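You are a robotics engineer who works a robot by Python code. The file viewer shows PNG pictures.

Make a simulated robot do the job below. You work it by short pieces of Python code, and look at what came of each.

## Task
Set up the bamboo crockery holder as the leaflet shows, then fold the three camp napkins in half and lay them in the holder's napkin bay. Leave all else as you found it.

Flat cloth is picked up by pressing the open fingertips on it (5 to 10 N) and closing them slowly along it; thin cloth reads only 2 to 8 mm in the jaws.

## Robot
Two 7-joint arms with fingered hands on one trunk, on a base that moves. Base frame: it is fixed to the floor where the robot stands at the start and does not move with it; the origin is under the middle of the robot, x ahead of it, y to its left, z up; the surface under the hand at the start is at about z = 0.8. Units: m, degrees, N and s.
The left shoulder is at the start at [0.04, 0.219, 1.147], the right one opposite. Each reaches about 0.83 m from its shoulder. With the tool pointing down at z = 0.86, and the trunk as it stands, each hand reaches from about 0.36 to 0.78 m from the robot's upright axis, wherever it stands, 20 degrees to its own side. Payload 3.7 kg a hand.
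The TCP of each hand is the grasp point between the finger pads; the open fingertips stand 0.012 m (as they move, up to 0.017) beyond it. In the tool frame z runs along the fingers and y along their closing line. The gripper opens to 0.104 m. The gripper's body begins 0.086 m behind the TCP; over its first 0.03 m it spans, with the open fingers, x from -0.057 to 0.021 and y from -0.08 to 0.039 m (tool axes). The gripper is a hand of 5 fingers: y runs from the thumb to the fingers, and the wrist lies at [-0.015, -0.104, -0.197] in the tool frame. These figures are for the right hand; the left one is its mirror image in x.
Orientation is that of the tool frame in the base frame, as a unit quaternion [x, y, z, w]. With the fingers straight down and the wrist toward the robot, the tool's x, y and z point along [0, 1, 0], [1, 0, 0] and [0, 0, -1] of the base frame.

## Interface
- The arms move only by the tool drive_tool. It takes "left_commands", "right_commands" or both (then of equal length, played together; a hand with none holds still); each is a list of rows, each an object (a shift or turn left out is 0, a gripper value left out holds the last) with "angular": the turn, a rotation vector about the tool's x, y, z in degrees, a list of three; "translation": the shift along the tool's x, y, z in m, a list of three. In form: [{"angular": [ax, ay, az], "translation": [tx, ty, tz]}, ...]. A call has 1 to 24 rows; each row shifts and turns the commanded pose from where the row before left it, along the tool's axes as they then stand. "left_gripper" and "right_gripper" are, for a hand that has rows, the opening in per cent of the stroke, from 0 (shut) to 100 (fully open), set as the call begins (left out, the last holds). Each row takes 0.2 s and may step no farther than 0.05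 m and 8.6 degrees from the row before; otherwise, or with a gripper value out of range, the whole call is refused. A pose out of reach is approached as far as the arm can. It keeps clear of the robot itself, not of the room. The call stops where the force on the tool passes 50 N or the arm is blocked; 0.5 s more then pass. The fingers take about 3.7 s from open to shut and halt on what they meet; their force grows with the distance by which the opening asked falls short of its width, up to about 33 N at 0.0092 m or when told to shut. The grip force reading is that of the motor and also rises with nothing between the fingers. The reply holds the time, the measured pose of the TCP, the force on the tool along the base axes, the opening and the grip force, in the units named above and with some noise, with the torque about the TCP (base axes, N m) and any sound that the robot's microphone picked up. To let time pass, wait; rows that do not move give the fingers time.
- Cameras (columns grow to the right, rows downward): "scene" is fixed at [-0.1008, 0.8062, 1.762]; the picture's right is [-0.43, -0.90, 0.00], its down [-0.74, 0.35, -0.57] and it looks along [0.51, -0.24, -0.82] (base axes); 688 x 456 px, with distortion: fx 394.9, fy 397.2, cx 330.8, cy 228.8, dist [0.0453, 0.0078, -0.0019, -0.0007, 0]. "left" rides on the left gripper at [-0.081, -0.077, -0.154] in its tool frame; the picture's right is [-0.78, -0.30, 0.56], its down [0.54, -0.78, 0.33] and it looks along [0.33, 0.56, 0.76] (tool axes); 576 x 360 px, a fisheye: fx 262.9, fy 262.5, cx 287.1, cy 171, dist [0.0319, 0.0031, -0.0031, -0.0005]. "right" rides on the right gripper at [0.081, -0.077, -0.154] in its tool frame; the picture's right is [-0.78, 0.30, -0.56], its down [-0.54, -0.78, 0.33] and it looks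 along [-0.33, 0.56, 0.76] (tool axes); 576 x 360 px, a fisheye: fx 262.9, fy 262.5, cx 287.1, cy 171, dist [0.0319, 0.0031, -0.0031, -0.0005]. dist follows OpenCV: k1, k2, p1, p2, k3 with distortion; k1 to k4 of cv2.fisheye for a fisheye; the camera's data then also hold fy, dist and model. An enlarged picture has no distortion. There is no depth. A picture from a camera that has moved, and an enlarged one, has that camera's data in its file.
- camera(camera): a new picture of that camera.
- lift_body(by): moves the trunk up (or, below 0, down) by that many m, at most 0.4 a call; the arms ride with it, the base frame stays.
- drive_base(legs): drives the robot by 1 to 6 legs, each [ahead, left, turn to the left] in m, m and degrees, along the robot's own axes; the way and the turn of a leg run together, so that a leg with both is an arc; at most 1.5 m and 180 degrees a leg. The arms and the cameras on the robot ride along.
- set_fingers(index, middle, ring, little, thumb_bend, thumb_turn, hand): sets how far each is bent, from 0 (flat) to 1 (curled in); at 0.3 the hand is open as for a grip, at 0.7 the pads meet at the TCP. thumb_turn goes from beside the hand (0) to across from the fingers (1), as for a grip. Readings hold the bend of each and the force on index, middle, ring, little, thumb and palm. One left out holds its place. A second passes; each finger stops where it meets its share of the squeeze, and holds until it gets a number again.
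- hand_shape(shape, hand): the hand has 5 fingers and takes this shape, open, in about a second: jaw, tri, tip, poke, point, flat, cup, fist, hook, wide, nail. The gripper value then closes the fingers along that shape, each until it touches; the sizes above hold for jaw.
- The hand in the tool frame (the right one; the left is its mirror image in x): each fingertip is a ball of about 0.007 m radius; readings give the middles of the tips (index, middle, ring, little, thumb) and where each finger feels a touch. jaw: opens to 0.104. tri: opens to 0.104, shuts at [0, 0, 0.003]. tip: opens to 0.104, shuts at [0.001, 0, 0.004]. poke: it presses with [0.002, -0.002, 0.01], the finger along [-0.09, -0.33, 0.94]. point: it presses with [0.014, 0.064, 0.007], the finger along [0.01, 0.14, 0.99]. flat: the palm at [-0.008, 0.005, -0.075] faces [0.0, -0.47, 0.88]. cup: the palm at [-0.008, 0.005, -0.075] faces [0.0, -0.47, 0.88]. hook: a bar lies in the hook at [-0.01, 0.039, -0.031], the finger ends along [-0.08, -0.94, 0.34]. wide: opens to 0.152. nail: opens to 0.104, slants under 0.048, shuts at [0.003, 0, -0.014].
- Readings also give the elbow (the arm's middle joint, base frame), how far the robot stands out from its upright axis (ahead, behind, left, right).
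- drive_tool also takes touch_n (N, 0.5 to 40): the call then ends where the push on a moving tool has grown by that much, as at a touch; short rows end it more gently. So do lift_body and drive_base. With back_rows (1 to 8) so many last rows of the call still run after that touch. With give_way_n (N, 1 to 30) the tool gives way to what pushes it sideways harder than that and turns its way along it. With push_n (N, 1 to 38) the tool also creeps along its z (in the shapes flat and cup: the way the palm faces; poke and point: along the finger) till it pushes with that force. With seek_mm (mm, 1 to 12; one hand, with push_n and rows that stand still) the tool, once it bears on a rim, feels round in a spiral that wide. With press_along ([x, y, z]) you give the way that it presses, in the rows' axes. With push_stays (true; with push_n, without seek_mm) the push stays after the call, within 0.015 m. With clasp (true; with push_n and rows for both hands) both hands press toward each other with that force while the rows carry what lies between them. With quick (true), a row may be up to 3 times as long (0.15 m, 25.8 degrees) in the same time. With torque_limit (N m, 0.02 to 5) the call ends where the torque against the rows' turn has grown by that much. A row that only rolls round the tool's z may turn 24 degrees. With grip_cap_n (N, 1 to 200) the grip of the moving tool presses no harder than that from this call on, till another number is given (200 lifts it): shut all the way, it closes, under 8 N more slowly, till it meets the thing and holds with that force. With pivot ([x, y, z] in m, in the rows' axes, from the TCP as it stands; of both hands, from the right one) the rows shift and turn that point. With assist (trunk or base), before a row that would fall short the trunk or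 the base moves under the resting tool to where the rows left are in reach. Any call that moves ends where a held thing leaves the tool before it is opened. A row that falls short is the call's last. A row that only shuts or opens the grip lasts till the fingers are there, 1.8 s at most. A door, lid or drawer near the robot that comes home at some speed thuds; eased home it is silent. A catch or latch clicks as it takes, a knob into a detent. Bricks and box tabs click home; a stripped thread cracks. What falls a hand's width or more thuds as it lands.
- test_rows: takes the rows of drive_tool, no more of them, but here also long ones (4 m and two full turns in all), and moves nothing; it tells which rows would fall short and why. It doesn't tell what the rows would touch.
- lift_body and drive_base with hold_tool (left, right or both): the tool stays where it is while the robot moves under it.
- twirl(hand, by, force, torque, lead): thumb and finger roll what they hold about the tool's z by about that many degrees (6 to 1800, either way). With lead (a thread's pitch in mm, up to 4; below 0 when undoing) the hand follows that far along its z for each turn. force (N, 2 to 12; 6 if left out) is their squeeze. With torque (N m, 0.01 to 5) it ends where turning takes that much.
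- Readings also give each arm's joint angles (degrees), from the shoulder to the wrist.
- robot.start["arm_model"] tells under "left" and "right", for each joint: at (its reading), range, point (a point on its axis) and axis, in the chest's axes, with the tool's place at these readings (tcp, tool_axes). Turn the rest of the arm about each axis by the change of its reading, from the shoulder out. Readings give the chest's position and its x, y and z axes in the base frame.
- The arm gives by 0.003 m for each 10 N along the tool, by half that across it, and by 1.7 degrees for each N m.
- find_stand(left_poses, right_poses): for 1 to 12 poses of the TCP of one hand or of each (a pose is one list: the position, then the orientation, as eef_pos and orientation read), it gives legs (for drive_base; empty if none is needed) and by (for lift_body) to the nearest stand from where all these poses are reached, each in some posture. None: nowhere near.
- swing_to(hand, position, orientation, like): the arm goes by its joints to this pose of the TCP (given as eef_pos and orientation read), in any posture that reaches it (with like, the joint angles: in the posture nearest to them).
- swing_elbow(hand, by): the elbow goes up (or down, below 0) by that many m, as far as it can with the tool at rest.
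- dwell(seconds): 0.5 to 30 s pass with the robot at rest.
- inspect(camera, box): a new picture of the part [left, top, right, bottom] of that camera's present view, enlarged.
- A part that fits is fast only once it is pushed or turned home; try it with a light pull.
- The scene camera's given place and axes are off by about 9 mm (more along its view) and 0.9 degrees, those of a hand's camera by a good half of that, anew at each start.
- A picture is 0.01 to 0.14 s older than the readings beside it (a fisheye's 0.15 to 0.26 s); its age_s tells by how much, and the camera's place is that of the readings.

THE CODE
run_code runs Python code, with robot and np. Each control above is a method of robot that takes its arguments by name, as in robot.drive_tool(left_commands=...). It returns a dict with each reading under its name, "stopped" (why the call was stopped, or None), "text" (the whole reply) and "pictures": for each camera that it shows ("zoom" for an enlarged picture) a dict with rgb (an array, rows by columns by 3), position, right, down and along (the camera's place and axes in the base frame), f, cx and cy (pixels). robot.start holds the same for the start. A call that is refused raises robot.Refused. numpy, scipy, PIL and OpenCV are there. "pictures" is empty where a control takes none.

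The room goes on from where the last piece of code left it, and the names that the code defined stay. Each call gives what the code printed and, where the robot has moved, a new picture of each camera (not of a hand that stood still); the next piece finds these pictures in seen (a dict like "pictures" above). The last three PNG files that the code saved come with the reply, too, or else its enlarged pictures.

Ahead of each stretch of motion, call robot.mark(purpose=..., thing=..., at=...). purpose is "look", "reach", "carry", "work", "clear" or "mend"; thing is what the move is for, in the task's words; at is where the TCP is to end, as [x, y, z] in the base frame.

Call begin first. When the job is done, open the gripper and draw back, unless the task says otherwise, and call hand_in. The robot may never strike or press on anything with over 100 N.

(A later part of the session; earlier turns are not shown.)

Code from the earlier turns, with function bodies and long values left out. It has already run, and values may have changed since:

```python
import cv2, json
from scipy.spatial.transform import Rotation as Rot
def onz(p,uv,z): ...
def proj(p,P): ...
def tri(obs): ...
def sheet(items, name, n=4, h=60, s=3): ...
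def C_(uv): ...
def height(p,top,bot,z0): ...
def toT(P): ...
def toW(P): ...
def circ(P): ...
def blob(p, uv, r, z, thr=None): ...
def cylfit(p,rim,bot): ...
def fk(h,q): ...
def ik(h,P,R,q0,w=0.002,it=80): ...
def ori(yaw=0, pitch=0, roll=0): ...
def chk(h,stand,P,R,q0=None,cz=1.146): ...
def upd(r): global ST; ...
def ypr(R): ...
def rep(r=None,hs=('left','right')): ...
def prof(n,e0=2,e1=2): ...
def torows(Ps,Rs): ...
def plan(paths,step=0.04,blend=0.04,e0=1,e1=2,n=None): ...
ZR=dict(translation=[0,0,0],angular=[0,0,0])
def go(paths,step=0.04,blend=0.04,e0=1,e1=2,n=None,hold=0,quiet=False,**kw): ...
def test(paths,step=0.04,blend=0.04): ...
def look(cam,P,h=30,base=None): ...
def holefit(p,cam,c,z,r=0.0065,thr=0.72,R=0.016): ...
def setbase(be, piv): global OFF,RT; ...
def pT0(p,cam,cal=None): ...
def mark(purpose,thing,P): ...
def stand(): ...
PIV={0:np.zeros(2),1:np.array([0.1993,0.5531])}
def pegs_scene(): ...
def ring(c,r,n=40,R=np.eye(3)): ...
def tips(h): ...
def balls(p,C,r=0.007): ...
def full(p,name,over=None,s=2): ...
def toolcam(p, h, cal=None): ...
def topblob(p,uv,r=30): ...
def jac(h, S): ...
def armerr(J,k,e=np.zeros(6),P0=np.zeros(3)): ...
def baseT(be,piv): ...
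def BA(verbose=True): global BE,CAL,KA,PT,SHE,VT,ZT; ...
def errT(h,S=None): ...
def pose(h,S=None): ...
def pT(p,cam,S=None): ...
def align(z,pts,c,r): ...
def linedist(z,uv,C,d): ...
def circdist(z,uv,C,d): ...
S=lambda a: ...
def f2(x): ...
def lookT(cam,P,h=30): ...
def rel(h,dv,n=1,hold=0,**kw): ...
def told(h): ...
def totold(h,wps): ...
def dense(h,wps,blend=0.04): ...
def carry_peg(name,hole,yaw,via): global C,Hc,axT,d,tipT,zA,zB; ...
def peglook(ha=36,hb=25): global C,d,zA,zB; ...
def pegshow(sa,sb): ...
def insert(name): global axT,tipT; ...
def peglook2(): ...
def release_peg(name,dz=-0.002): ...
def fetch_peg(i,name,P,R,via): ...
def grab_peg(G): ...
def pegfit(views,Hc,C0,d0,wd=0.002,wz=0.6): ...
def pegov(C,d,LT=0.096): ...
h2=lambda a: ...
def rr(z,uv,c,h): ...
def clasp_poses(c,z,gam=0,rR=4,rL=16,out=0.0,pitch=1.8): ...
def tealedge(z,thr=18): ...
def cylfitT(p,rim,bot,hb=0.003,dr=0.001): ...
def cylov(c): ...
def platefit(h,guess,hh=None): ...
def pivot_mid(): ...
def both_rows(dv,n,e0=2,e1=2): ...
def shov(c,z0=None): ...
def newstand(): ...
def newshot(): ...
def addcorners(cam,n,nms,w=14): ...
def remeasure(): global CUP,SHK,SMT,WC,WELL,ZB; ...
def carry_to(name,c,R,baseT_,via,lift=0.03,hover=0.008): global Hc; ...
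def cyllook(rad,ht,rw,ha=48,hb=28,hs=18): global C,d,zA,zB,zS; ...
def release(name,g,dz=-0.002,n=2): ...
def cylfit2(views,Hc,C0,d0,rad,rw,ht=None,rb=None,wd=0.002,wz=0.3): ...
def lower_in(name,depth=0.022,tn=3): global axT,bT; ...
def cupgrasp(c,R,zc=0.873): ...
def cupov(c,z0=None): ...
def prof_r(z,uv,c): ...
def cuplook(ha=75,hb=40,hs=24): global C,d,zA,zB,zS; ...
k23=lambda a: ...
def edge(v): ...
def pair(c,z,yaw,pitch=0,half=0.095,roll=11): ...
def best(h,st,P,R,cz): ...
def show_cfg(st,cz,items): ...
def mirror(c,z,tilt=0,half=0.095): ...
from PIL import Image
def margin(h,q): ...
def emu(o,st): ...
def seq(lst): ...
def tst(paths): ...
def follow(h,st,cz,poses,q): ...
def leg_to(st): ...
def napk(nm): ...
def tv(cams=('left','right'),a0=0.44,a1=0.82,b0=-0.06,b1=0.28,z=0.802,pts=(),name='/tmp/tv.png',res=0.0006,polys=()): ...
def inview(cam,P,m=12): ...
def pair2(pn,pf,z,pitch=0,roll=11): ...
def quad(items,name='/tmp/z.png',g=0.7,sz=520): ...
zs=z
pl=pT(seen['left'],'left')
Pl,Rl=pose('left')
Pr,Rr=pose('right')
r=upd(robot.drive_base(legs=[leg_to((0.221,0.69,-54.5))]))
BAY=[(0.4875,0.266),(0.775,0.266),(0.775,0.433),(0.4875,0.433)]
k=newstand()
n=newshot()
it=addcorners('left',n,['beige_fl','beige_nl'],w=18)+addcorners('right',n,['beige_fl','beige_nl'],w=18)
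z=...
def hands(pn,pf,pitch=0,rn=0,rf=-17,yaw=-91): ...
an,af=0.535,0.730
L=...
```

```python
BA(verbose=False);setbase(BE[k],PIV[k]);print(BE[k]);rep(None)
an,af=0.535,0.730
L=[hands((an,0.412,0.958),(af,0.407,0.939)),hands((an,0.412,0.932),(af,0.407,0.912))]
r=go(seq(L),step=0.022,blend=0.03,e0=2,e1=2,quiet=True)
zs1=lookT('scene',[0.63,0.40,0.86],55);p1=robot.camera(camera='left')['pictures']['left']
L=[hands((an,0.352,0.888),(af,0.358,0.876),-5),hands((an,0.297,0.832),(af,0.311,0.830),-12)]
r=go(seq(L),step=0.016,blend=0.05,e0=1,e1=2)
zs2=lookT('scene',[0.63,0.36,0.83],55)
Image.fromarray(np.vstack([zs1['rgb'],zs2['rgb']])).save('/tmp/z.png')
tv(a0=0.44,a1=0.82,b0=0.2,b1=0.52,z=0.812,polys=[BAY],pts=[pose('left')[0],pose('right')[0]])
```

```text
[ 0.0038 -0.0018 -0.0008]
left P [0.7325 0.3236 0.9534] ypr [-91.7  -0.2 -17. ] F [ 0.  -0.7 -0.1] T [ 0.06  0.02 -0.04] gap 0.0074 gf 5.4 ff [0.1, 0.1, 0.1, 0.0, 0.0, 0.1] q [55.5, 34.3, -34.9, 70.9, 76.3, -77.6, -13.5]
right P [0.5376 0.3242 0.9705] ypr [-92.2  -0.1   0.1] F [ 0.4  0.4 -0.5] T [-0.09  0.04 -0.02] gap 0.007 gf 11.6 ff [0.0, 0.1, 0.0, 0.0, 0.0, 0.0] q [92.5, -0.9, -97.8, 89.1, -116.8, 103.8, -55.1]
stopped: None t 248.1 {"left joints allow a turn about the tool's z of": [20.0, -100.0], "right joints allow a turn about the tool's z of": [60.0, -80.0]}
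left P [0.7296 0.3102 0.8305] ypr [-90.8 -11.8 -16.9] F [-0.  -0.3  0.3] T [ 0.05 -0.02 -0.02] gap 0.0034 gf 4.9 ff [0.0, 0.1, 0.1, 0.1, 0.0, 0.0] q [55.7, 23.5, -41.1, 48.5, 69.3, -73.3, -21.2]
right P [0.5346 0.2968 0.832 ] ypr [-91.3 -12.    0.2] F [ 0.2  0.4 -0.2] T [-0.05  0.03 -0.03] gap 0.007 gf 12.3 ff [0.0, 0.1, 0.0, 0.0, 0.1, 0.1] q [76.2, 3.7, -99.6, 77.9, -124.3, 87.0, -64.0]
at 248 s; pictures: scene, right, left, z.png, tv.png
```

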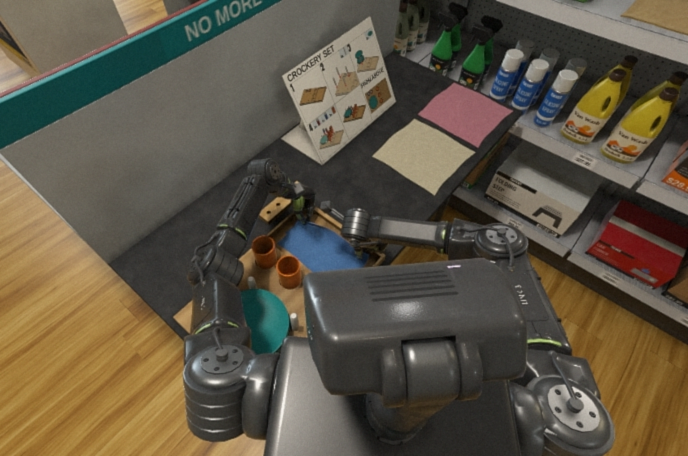

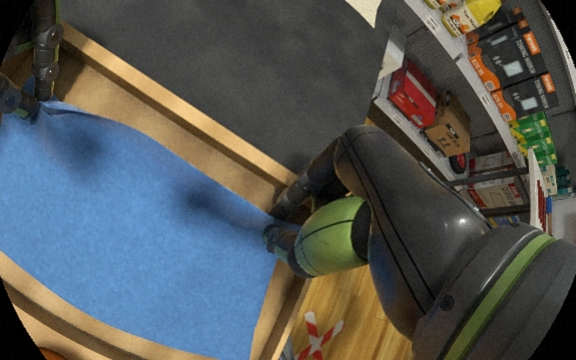

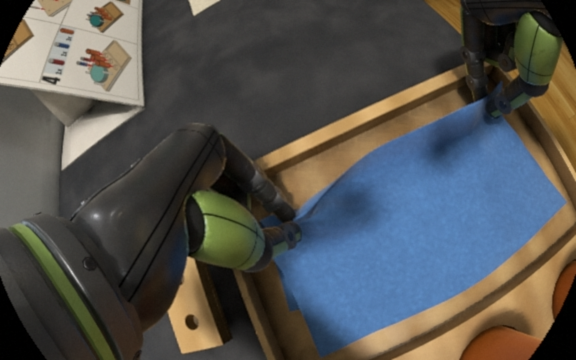

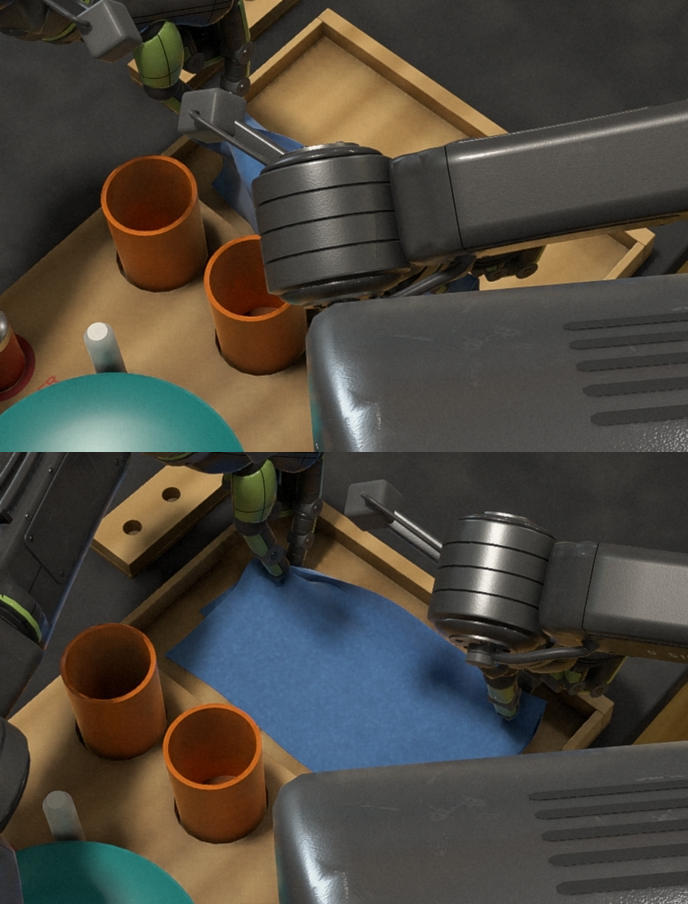

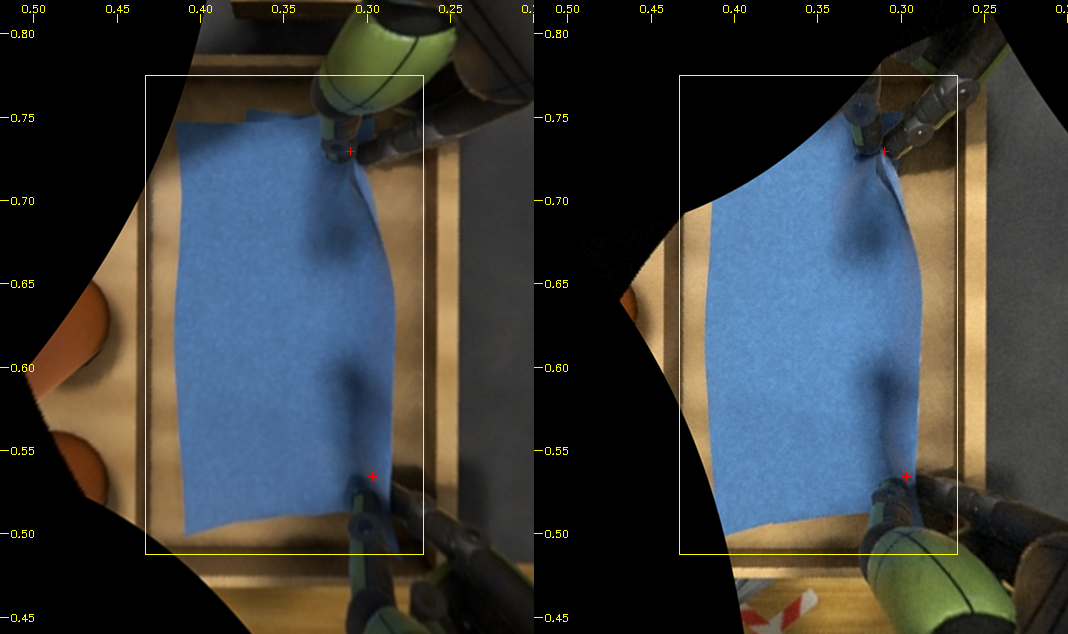

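```python
quad([('left',[0.752,0.36,0.81],50),('scene',[0.75,0.35,0.815],22),('right',[0.507,0.36,0.81],60),('left',[0.507,0.34,0.815],55)],g=0.7,sz=560)
quad([('right',[0.72,0.305,0.82],40),('left',[0.73,0.305,0.82],55),('scene',[0.52,0.30,0.82],20),('right',[0.53,0.295,0.82],55)],g=0.7,sz=560,name='/tmp/z2.png')
```

```text
at 248 s; pictures: z.png, z2.png
```

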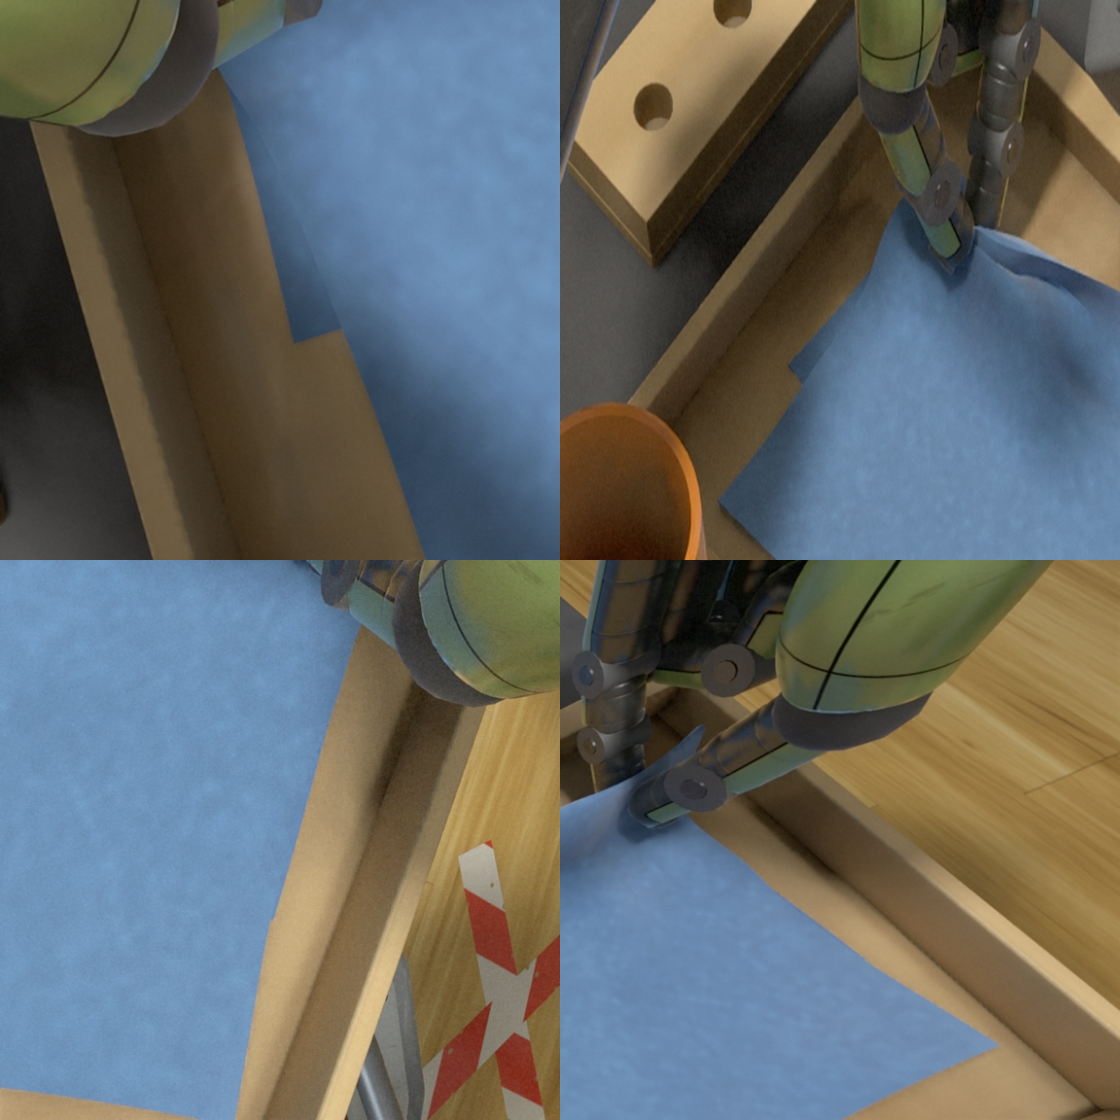

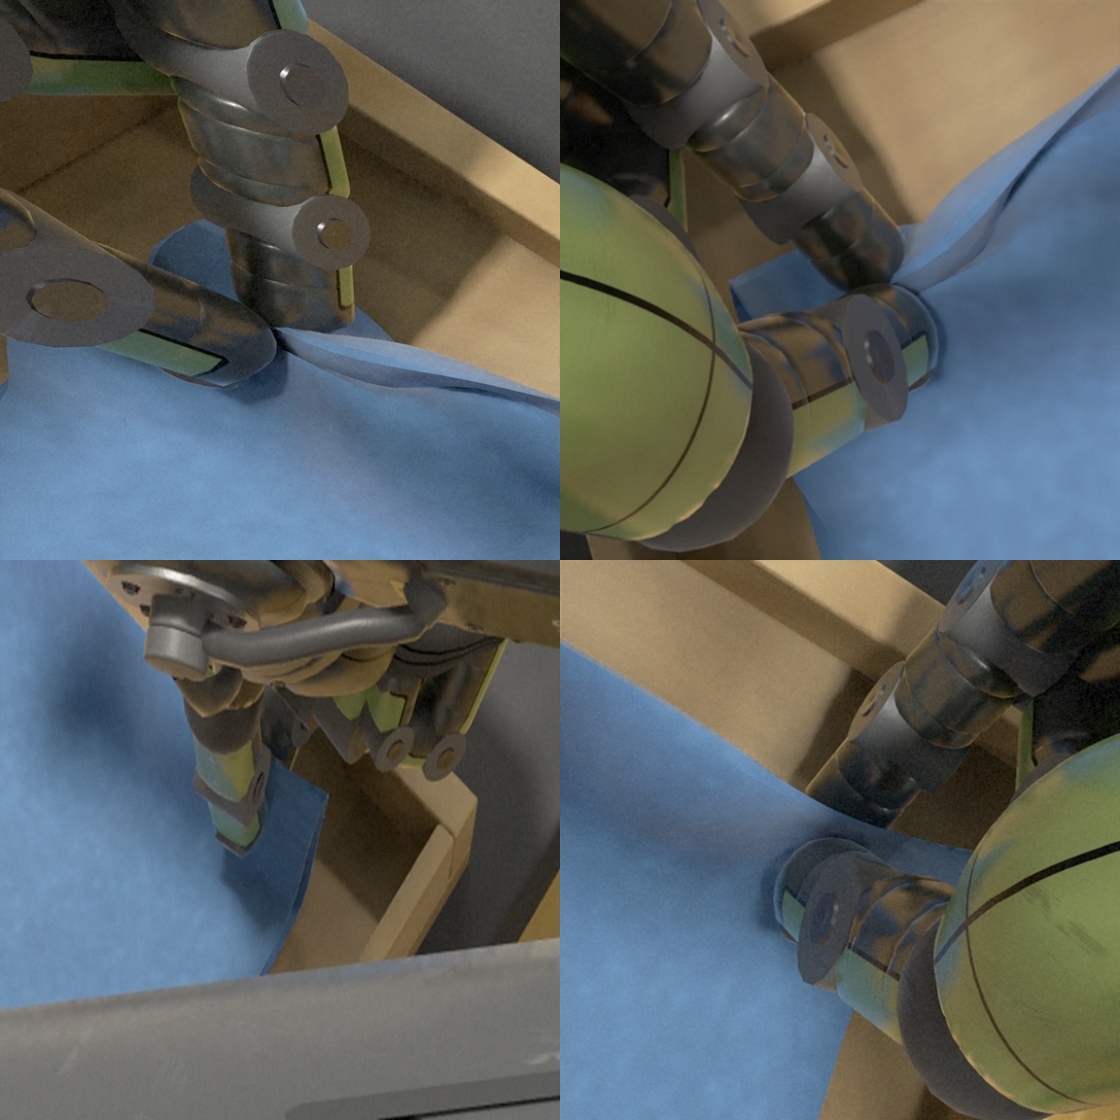

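```python
Pl,Rl=pose('left');Pr,Rr=pose('right')
mark('work','blue napkin',[0.7285,0.293,0.833])
r=go({'left':[(np.array([0.7285,0.293,0.833]),Rl)]},step=0.008,quiet=True);rep(r,['left'])
tv(cams=('left',),a0=0.44,a1=0.82,b0=0.2,b1=0.52,z=0.810,polys=[BAY],name='/tmp/tv0.png')
Pl,Rl=pose('left');Pr,Rr=pose('right')
mark('clear','blue napkin',Pr+[0,-0.008,0.07])
d=np.array([0,-0.008,0.014])
r=go({'left':[(Pl+d,Rl)],'right':[(Pr+d,Rr)]},n=5,e0=1,e1=0,left_gripper=26,right_gripper=26,quiet=True)
d=np.array([0,-0.008,0.06])
r=go({'left':[(Pl+d,Rl)],'right':[(Pr+d,Rr)]},step=0.02,e0=0,e1=1)
tv(a0=0.44,a1=0.82,b0=0.2,b1=0.52,z=0.810,polys=[BAY])
zs2=lookT('scene',[0.63,0.36,0.83],55);Image.fromarray(zs2['rgb']).save('/tmp/z.png')
```

```text
stopped: None t 249.3 {"left joints allow a turn about the tool's z of": [10.0, -100.0]}
left P [0.729  0.2935 0.8333] ypr [-90.9 -11.7 -16.9] F [-0.1 -0.4  0.1] T [ 0.05 -0.01 -0.02] gap 0.0024 gf 4.9 ff [0.1, 0.1, 0.1, 0.0, 0.0, 0.0] q [58.6, 20.3, -41.4, 42.3, 68.8, -72.7, -23.2]
stopped: None t 252.7 {"left joints allow a turn about the tool's z of": [20.0, -100.0], "right joints allow a turn about the tool's z of": [70.0, -90.0]}
left P [0.7288 0.2852 0.8931] ypr [-90.8 -11.8 -16.9] F [-0.  -0.5  0. ] T [ 0.05 -0.01 -0.02] gap 0.0247 gf 0.0 ff [0.0, 0.1, 0.0, 0.1, 0.0, 0.0] q [62.8, 21.3, -40.7, 47.0, 68.4, -78.8, -17.9]
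right P [0.5342 0.2876 0.8916] ypr [-91.2 -12.    0.2] F [ 0.4  0.4 -0.2] T [-0.06  0.06 -0.03] gap 0.0298 gf 0.1 ff [0.1, 0.1, 0.0, 0.1, 0.1, 0.0] q [82.1, 5.8, -96.1, 81.8, -119.6, 91.6, -65.8]
at 253 s; pictures: scene, right, left, tv0.png, tv.png, z.png
```

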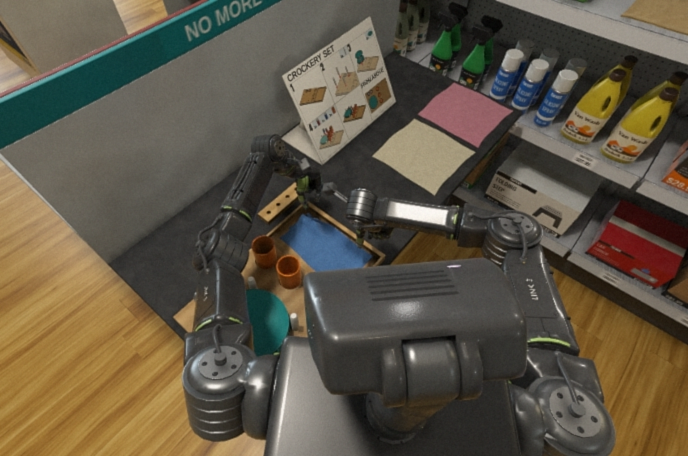

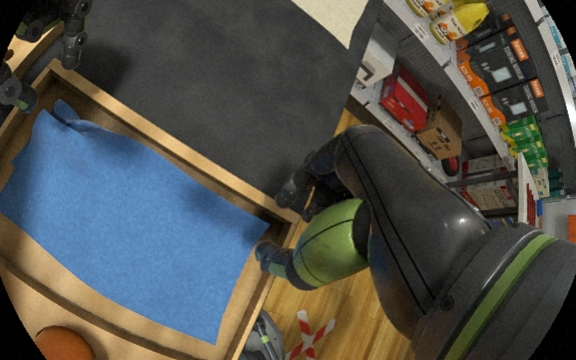

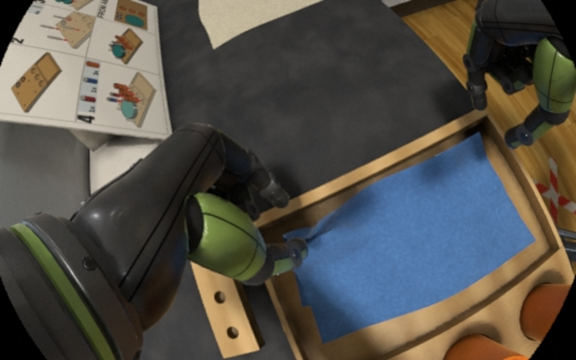

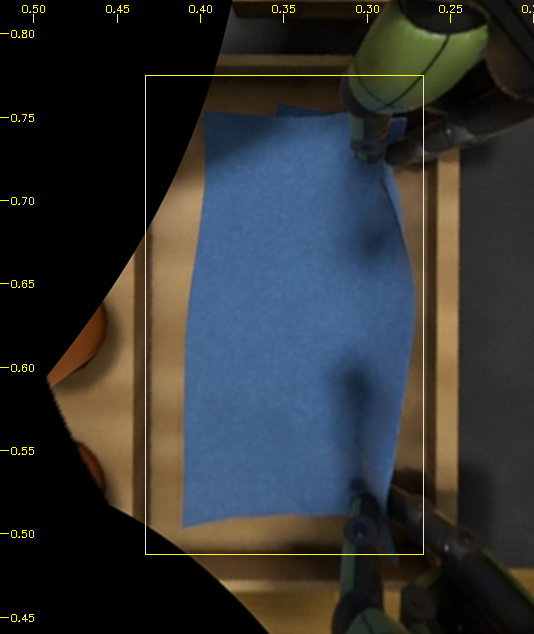

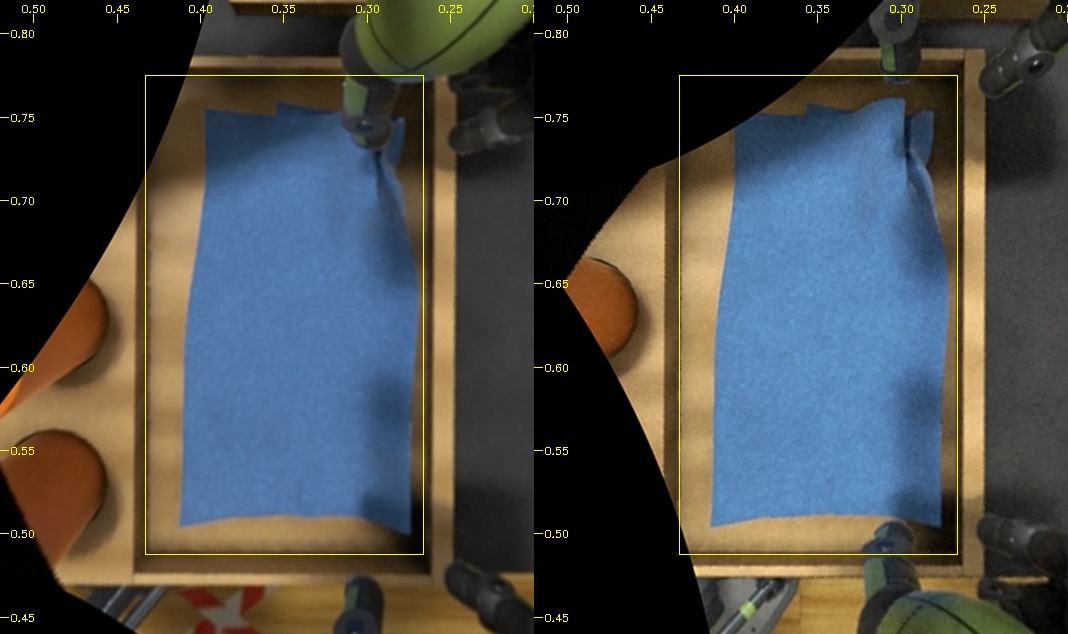

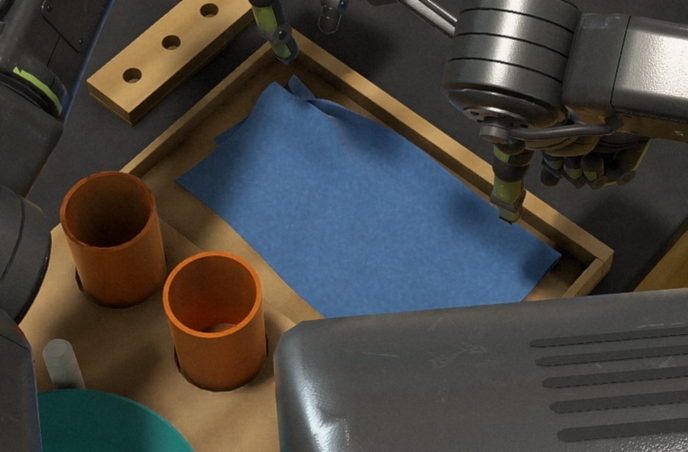

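```python
quad([('right',[0.73,0.295,0.815],32),('scene',[0.735,0.30,0.815],14),('left',[0.72,0.295,0.815],45),('left',[0.51,0.29,0.81],25)],g=0.65,sz=600)
quad([('right',[0.51,0.35,0.81],70),('left',[0.505,0.37,0.81],35),('scene',[0.51,0.29,0.81],14),('scene',[0.755,0.365,0.81],14)],g=0.65,sz=600,name='/tmp/z2.png')
```

```text
at 253 s; pictures: z.png, z2.png
```

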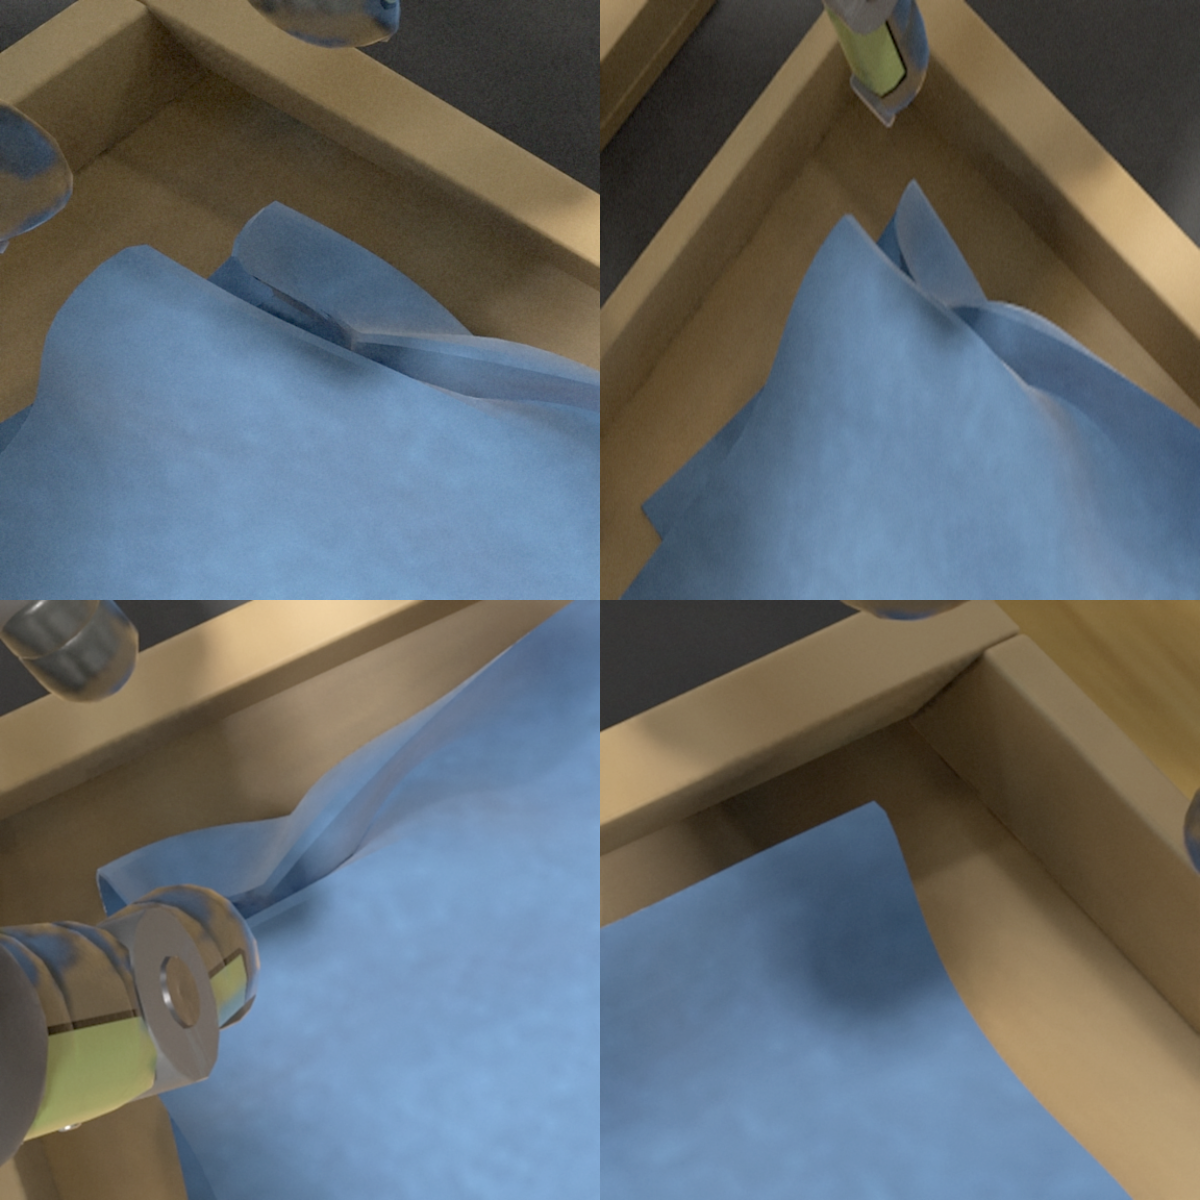

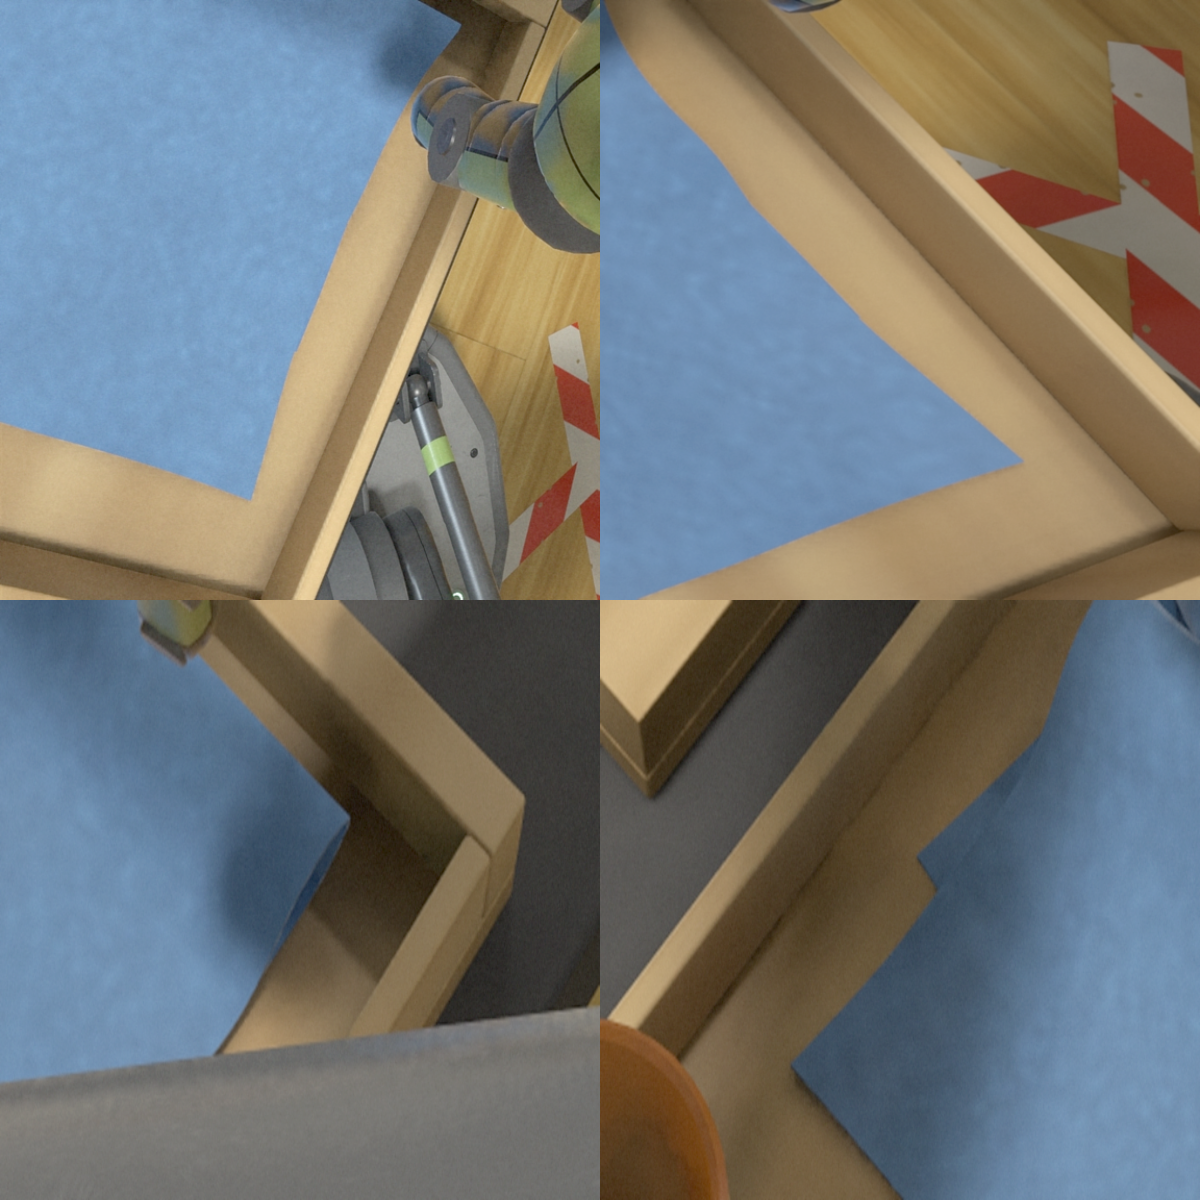

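```python
IDX=np.array([0.0,0.0068,0.0042])   # index ball, pinch shut
Rr=hands((0,0,0),(0,0,0),-10)['right'][1]
Pt=np.array([0.532,0.320,0.8215])-Rr@IDX
mark('mend','blue napkin',Pt)
r=go({'right':[(Pt+[0,0,0.025],Rr),(Pt,Rr)]},step=0.018,blend=0.02,right_gripper=0,quiet=True)
r=upd(robot.drive_tool(right_commands=[ZR]*6,push_n=2));rep(r,['right']);print(tips('right')[[0,4]],r.get('right_touch'))
tv(a0=0.46,a1=0.80,b0=0.23,b1=0.46,z=0.810,polys=[BAY],res=0.0005)
```

```text
stopped: None t 256.1 {'left_mean force': [0.28, -0.46, 0.03], 'right_mean force': [0.07, 0.34, 0.06], "right joints allow a turn about the tool's z of": [60.0, -80.0]}
right P [0.5326 0.3274 0.8216] ypr [-91.3 -10.2  -0.3] F [0.1 0.2 0.9] T [-0.06  0.04 -0.03] gap 0.0 gf 12.1 ff [0.1, 0.0, 0.0, 0.0, 0.0, 0.0] q [74.7, 1.1, -101.2, 80.5, -126.5, 89.7, -58.7]
[[0.5345 0.3246 0.8168]
 [0.5306 0.3329 0.8213]] None
at 256 s; pictures: scene, right, tv.png
```

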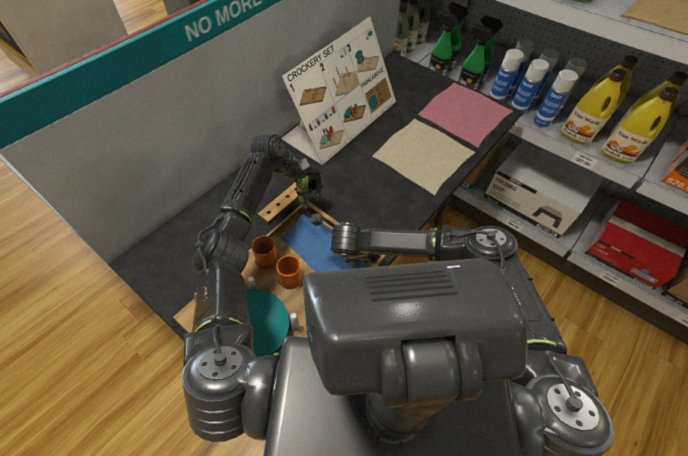

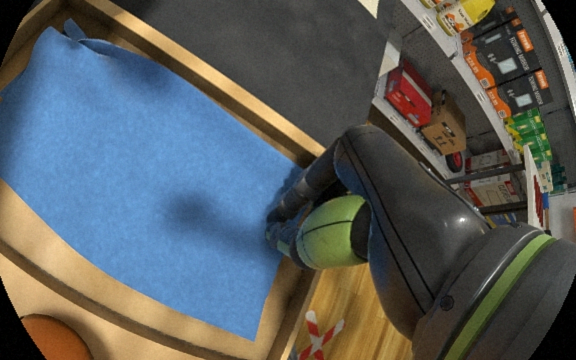

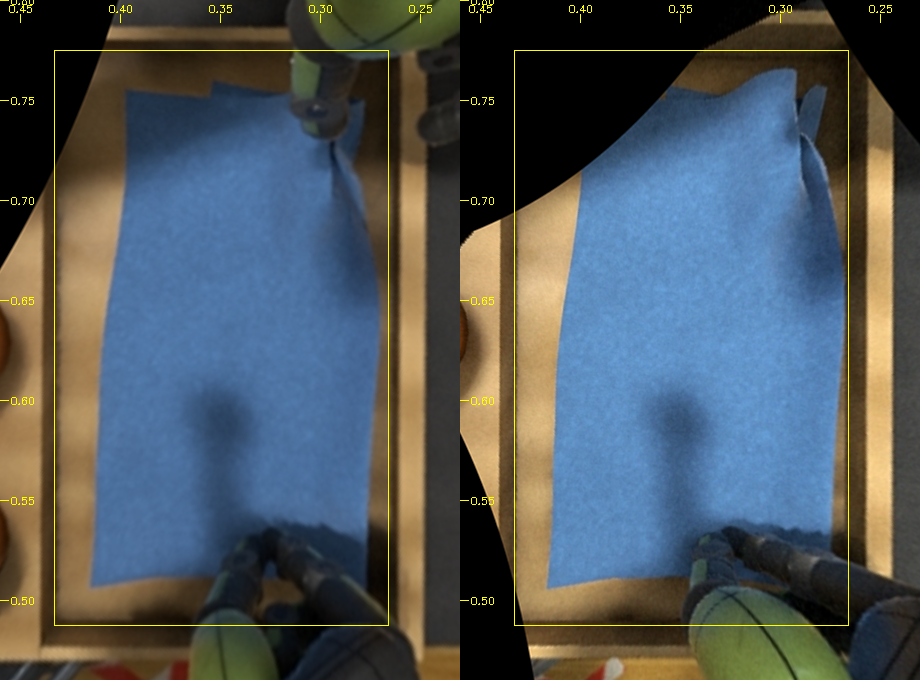

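```python
r=rel('right',[0,-0.012,0],n=4,push_n=1.5);print(tips('right')[[0,4]],r.get('right_touch'))
tv(a0=0.46,a1=0.80,b0=0.23,b1=0.46,z=0.810,polys=[BAY],res=0.0005)
quad([('right',[0.505,0.37,0.81],60),('left',[0.505,0.37,0.81],35)],g=0.7,sz=560)
```

```text
stopped: None t 257.4 {"right joints allow a turn about the tool's z of": [60.0, -80.0]}
right P [0.5324 0.3153 0.8217] ypr [-91.2 -10.2  -0.2] F [0.2 1.1 2.9] T [-0.04  0.06 -0.03] gap 0.0 gf 12.1 ff [0.0, 0.1, 0.0, 0.0, 0.0, 0.0] q [75.0, 2.0, -101.2, 79.4, -126.3, 88.4, -60.3]
[[0.5347 0.3128 0.8175]
 [0.5304 0.3207 0.8214]] None
at 257 s; pictures: scene, right, tv.png, z.png
```

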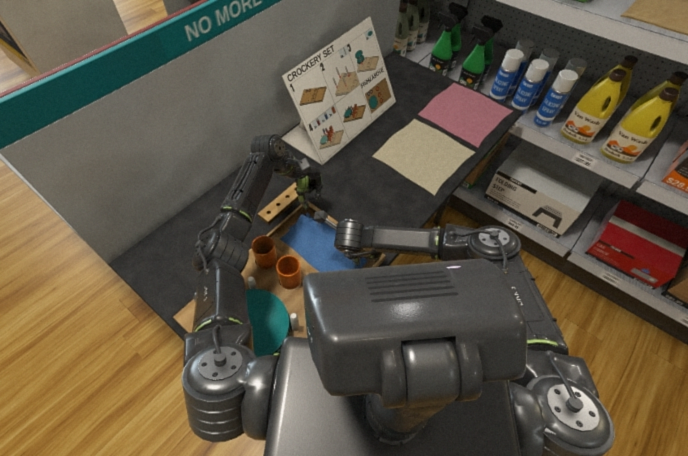

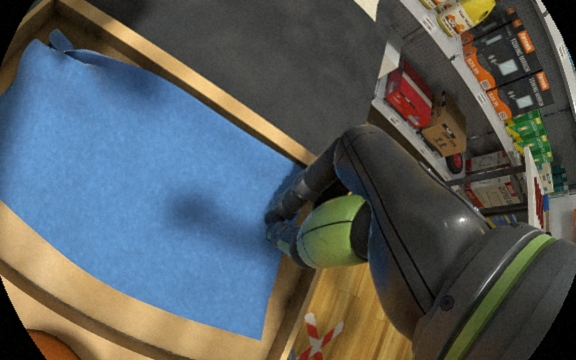

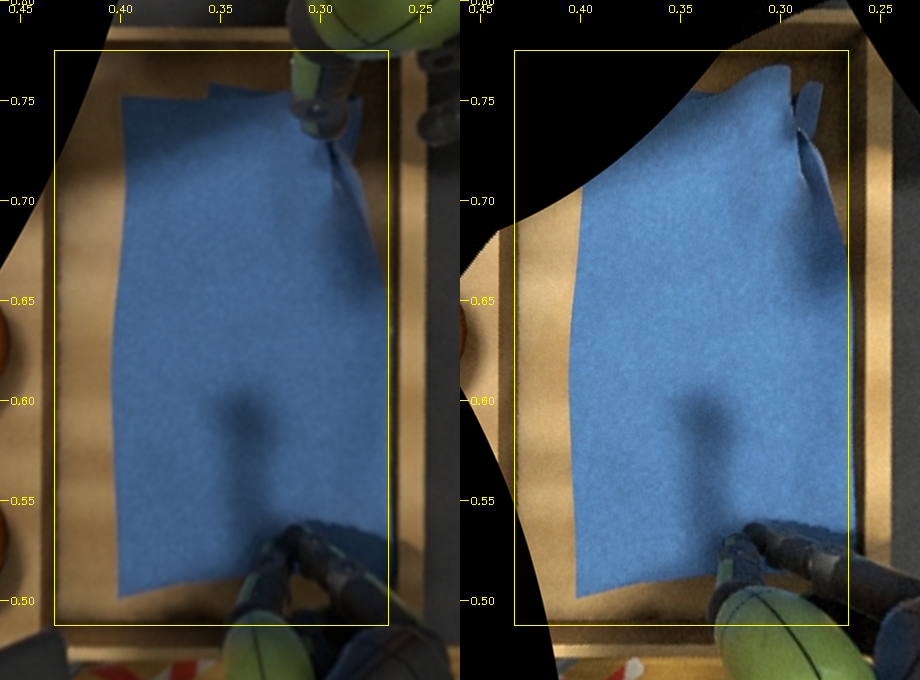

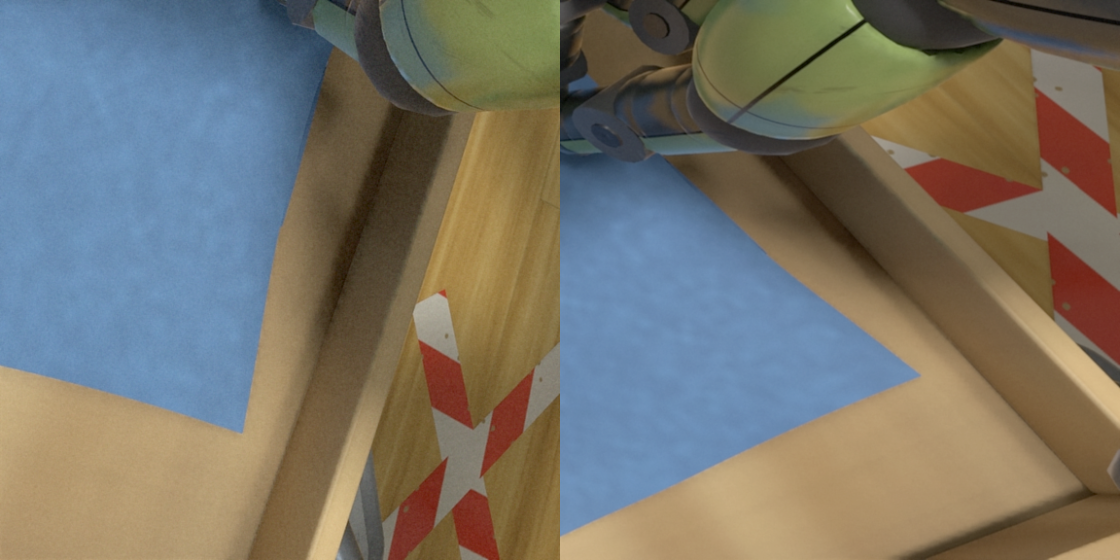

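```python
def sideview(p,h,x=0.0,y0=-0.11,y1=0.07,z0=-0.15,z1=0.03,res=0.0003):
    P,R=pose(h);ys=np.arange(y0,y1,res);zs=np.arange(z0,z1,res);Y,Z=np.meshgrid(ys,zs)
    W=P+np.c_[np.full(Y.size,x),Y.ravel(),Z.ravel()]@R.T
    uv=proj(p,W).astype(np.float32);im=cv2.remap(p['rgb'],uv[:,0].reshape(Y.shape),uv[:,1].reshape(Y.shape),cv2.INTER_CUBIC)
    im=(255*(im/255.)**0.6).astype(np.uint8)
    for y in np.arange(-0.1,0.07,0.02): c=int((y-y0)/res);cv2.line(im,(c,0),(c,im.shape[0]),(255,255,0),1);cv2.putText(im,'%.2f'%y,(c+2,12),0,0.35,(255,255,0),1)
    for z in np.arange(-0.14,0.03,0.02): c=int((z-z0)/res);cv2.line(im,(0,c),(im.shape[1],c),(255,255,0),1);cv2.putText(im,'%.2f'%z,(2,c-2),0,0.35,(255,255,0),1)
    return im
a_=sideview(lookT('left',pose('right')[0]+[0,0.01,0.05],75),'right')
b_=sideview(lookT('scene',pose('left')[0]+[0,0.01,0.05],40),'left')
c_=sideview(pT(robot.camera(camera='right')['pictures']['right'],'right'),'right')
Image.fromarray(np.hstack([a_,c_])).save('/tmp/z.png')
```

```text
at 257 s; pictures: z.png
```

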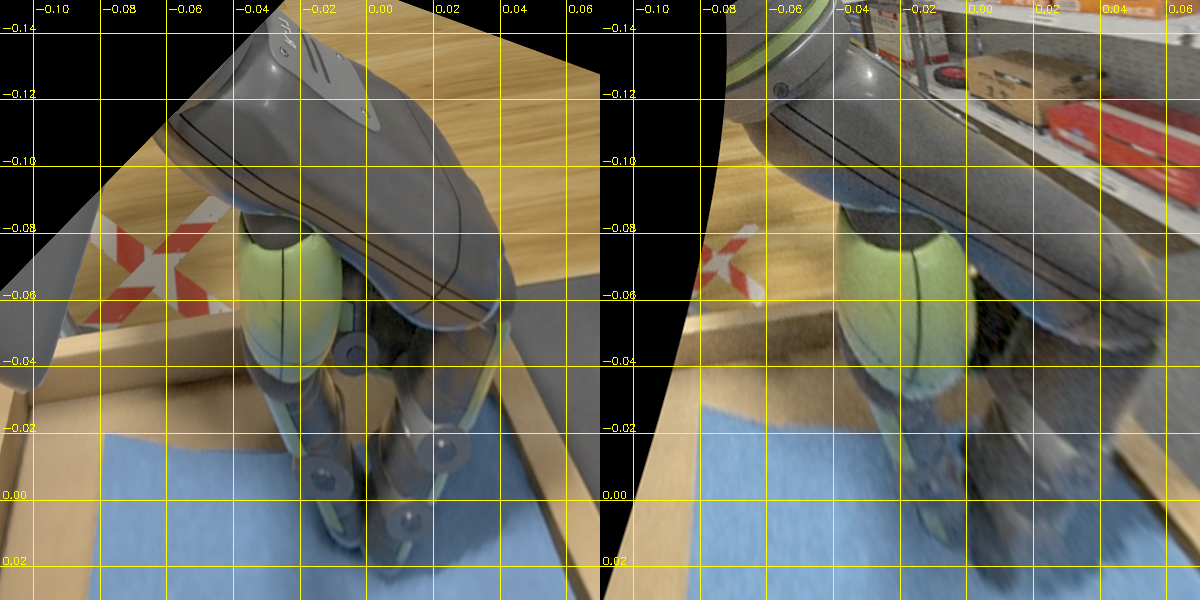

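```python
Pr,Rr=pose('right');Pl,Rl=pose('left')
o=hands((0.527,0.3860,0.8228),(0.731,0.3805,0.8228),-1.0,rn=1,rf=-7,yaw=-91)
up=lambda o_,d:{h:(P+np.array(d,float),R) for h,(P,R) in o_.items()}
o1=up(o,[0,0,0.022])
paths={'right':[(Pr+[0,0.004,0.022],Rr),o1['right'],o['right']],'left':[o1['left'],o['left']]}
test(paths,step=0.02,blend=0.015)
mark('mend','blue napkin',o['right'][0])
r=go(paths,step=0.02,blend=0.015,e0=1,e1=3,left_gripper=19,right_gripper=16)
for h in ('left','right'): print(h,tips(h)[[0,4]])
tv(a0=0.46,a1=0.80,b0=0.25,b1=0.47,z=0.810,polys=[BAY],res=0.0005,pts=[t for h in ('left','right') for t in tips(h)[[0,4]]])
```

```text
8 every row is in reach
left fingertips at the last pose, as now bent (base frame): [[0.509, 0.638, 0.818], [0.515, 0.665, 0.869], [0.529, 0.675, 0.874], [0.539, 0.681, 0.879], [0.493, 0.676, 0.82]]
right fingertips at the last pose, as now bent (base frame): [[0.314, 0.575, 0.819], [0.301, 0.574, 0.881], [0.285, 0.567, 0.889], [0.274, 0.563, 0.892], [0.306, 0.58, 0.821]]
stopped: None t 259.7 {"left joints allow a turn about the tool's z of": [70.0, -120.0], "right joints allow a turn about the tool's z of": [70.0, -120.0]}
right P [0.526  0.3868 0.8216] ypr [-90.8  -0.8   0.8] F [0.2 0.2 2. ] T [-0.1   0.05 -0.02] gap 0.0154 gf 0.0 ff [0.0, 0.0, 0.0, 0.0, 0.0, 0.0] q [67.4, -4.9, -99.7, 86.6, -140.0, 104.2, -50.5]
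left P [0.7315 0.3812 0.8228] ypr [-91.3  -1.1  -7.1] F [ 0.3 -0.3  0.5] T [ 0.06  0.03 -0.02] gap 0.0204 gf 0.0 ff [0.0, 0.0, 0.0, 0.1, 0.0, 0.1] q [36.9, 41.1, -37.0, 81.7, 67.5, -61.5, -16.5]
left [[0.7311 0.3655 0.8184]
 [0.7318 0.3991 0.8196]]
right [[0.5254 0.3721 0.8175]
 [0.5257 0.4024 0.8185]]
at 260 s; pictures: scene, right, left, tv.png
```

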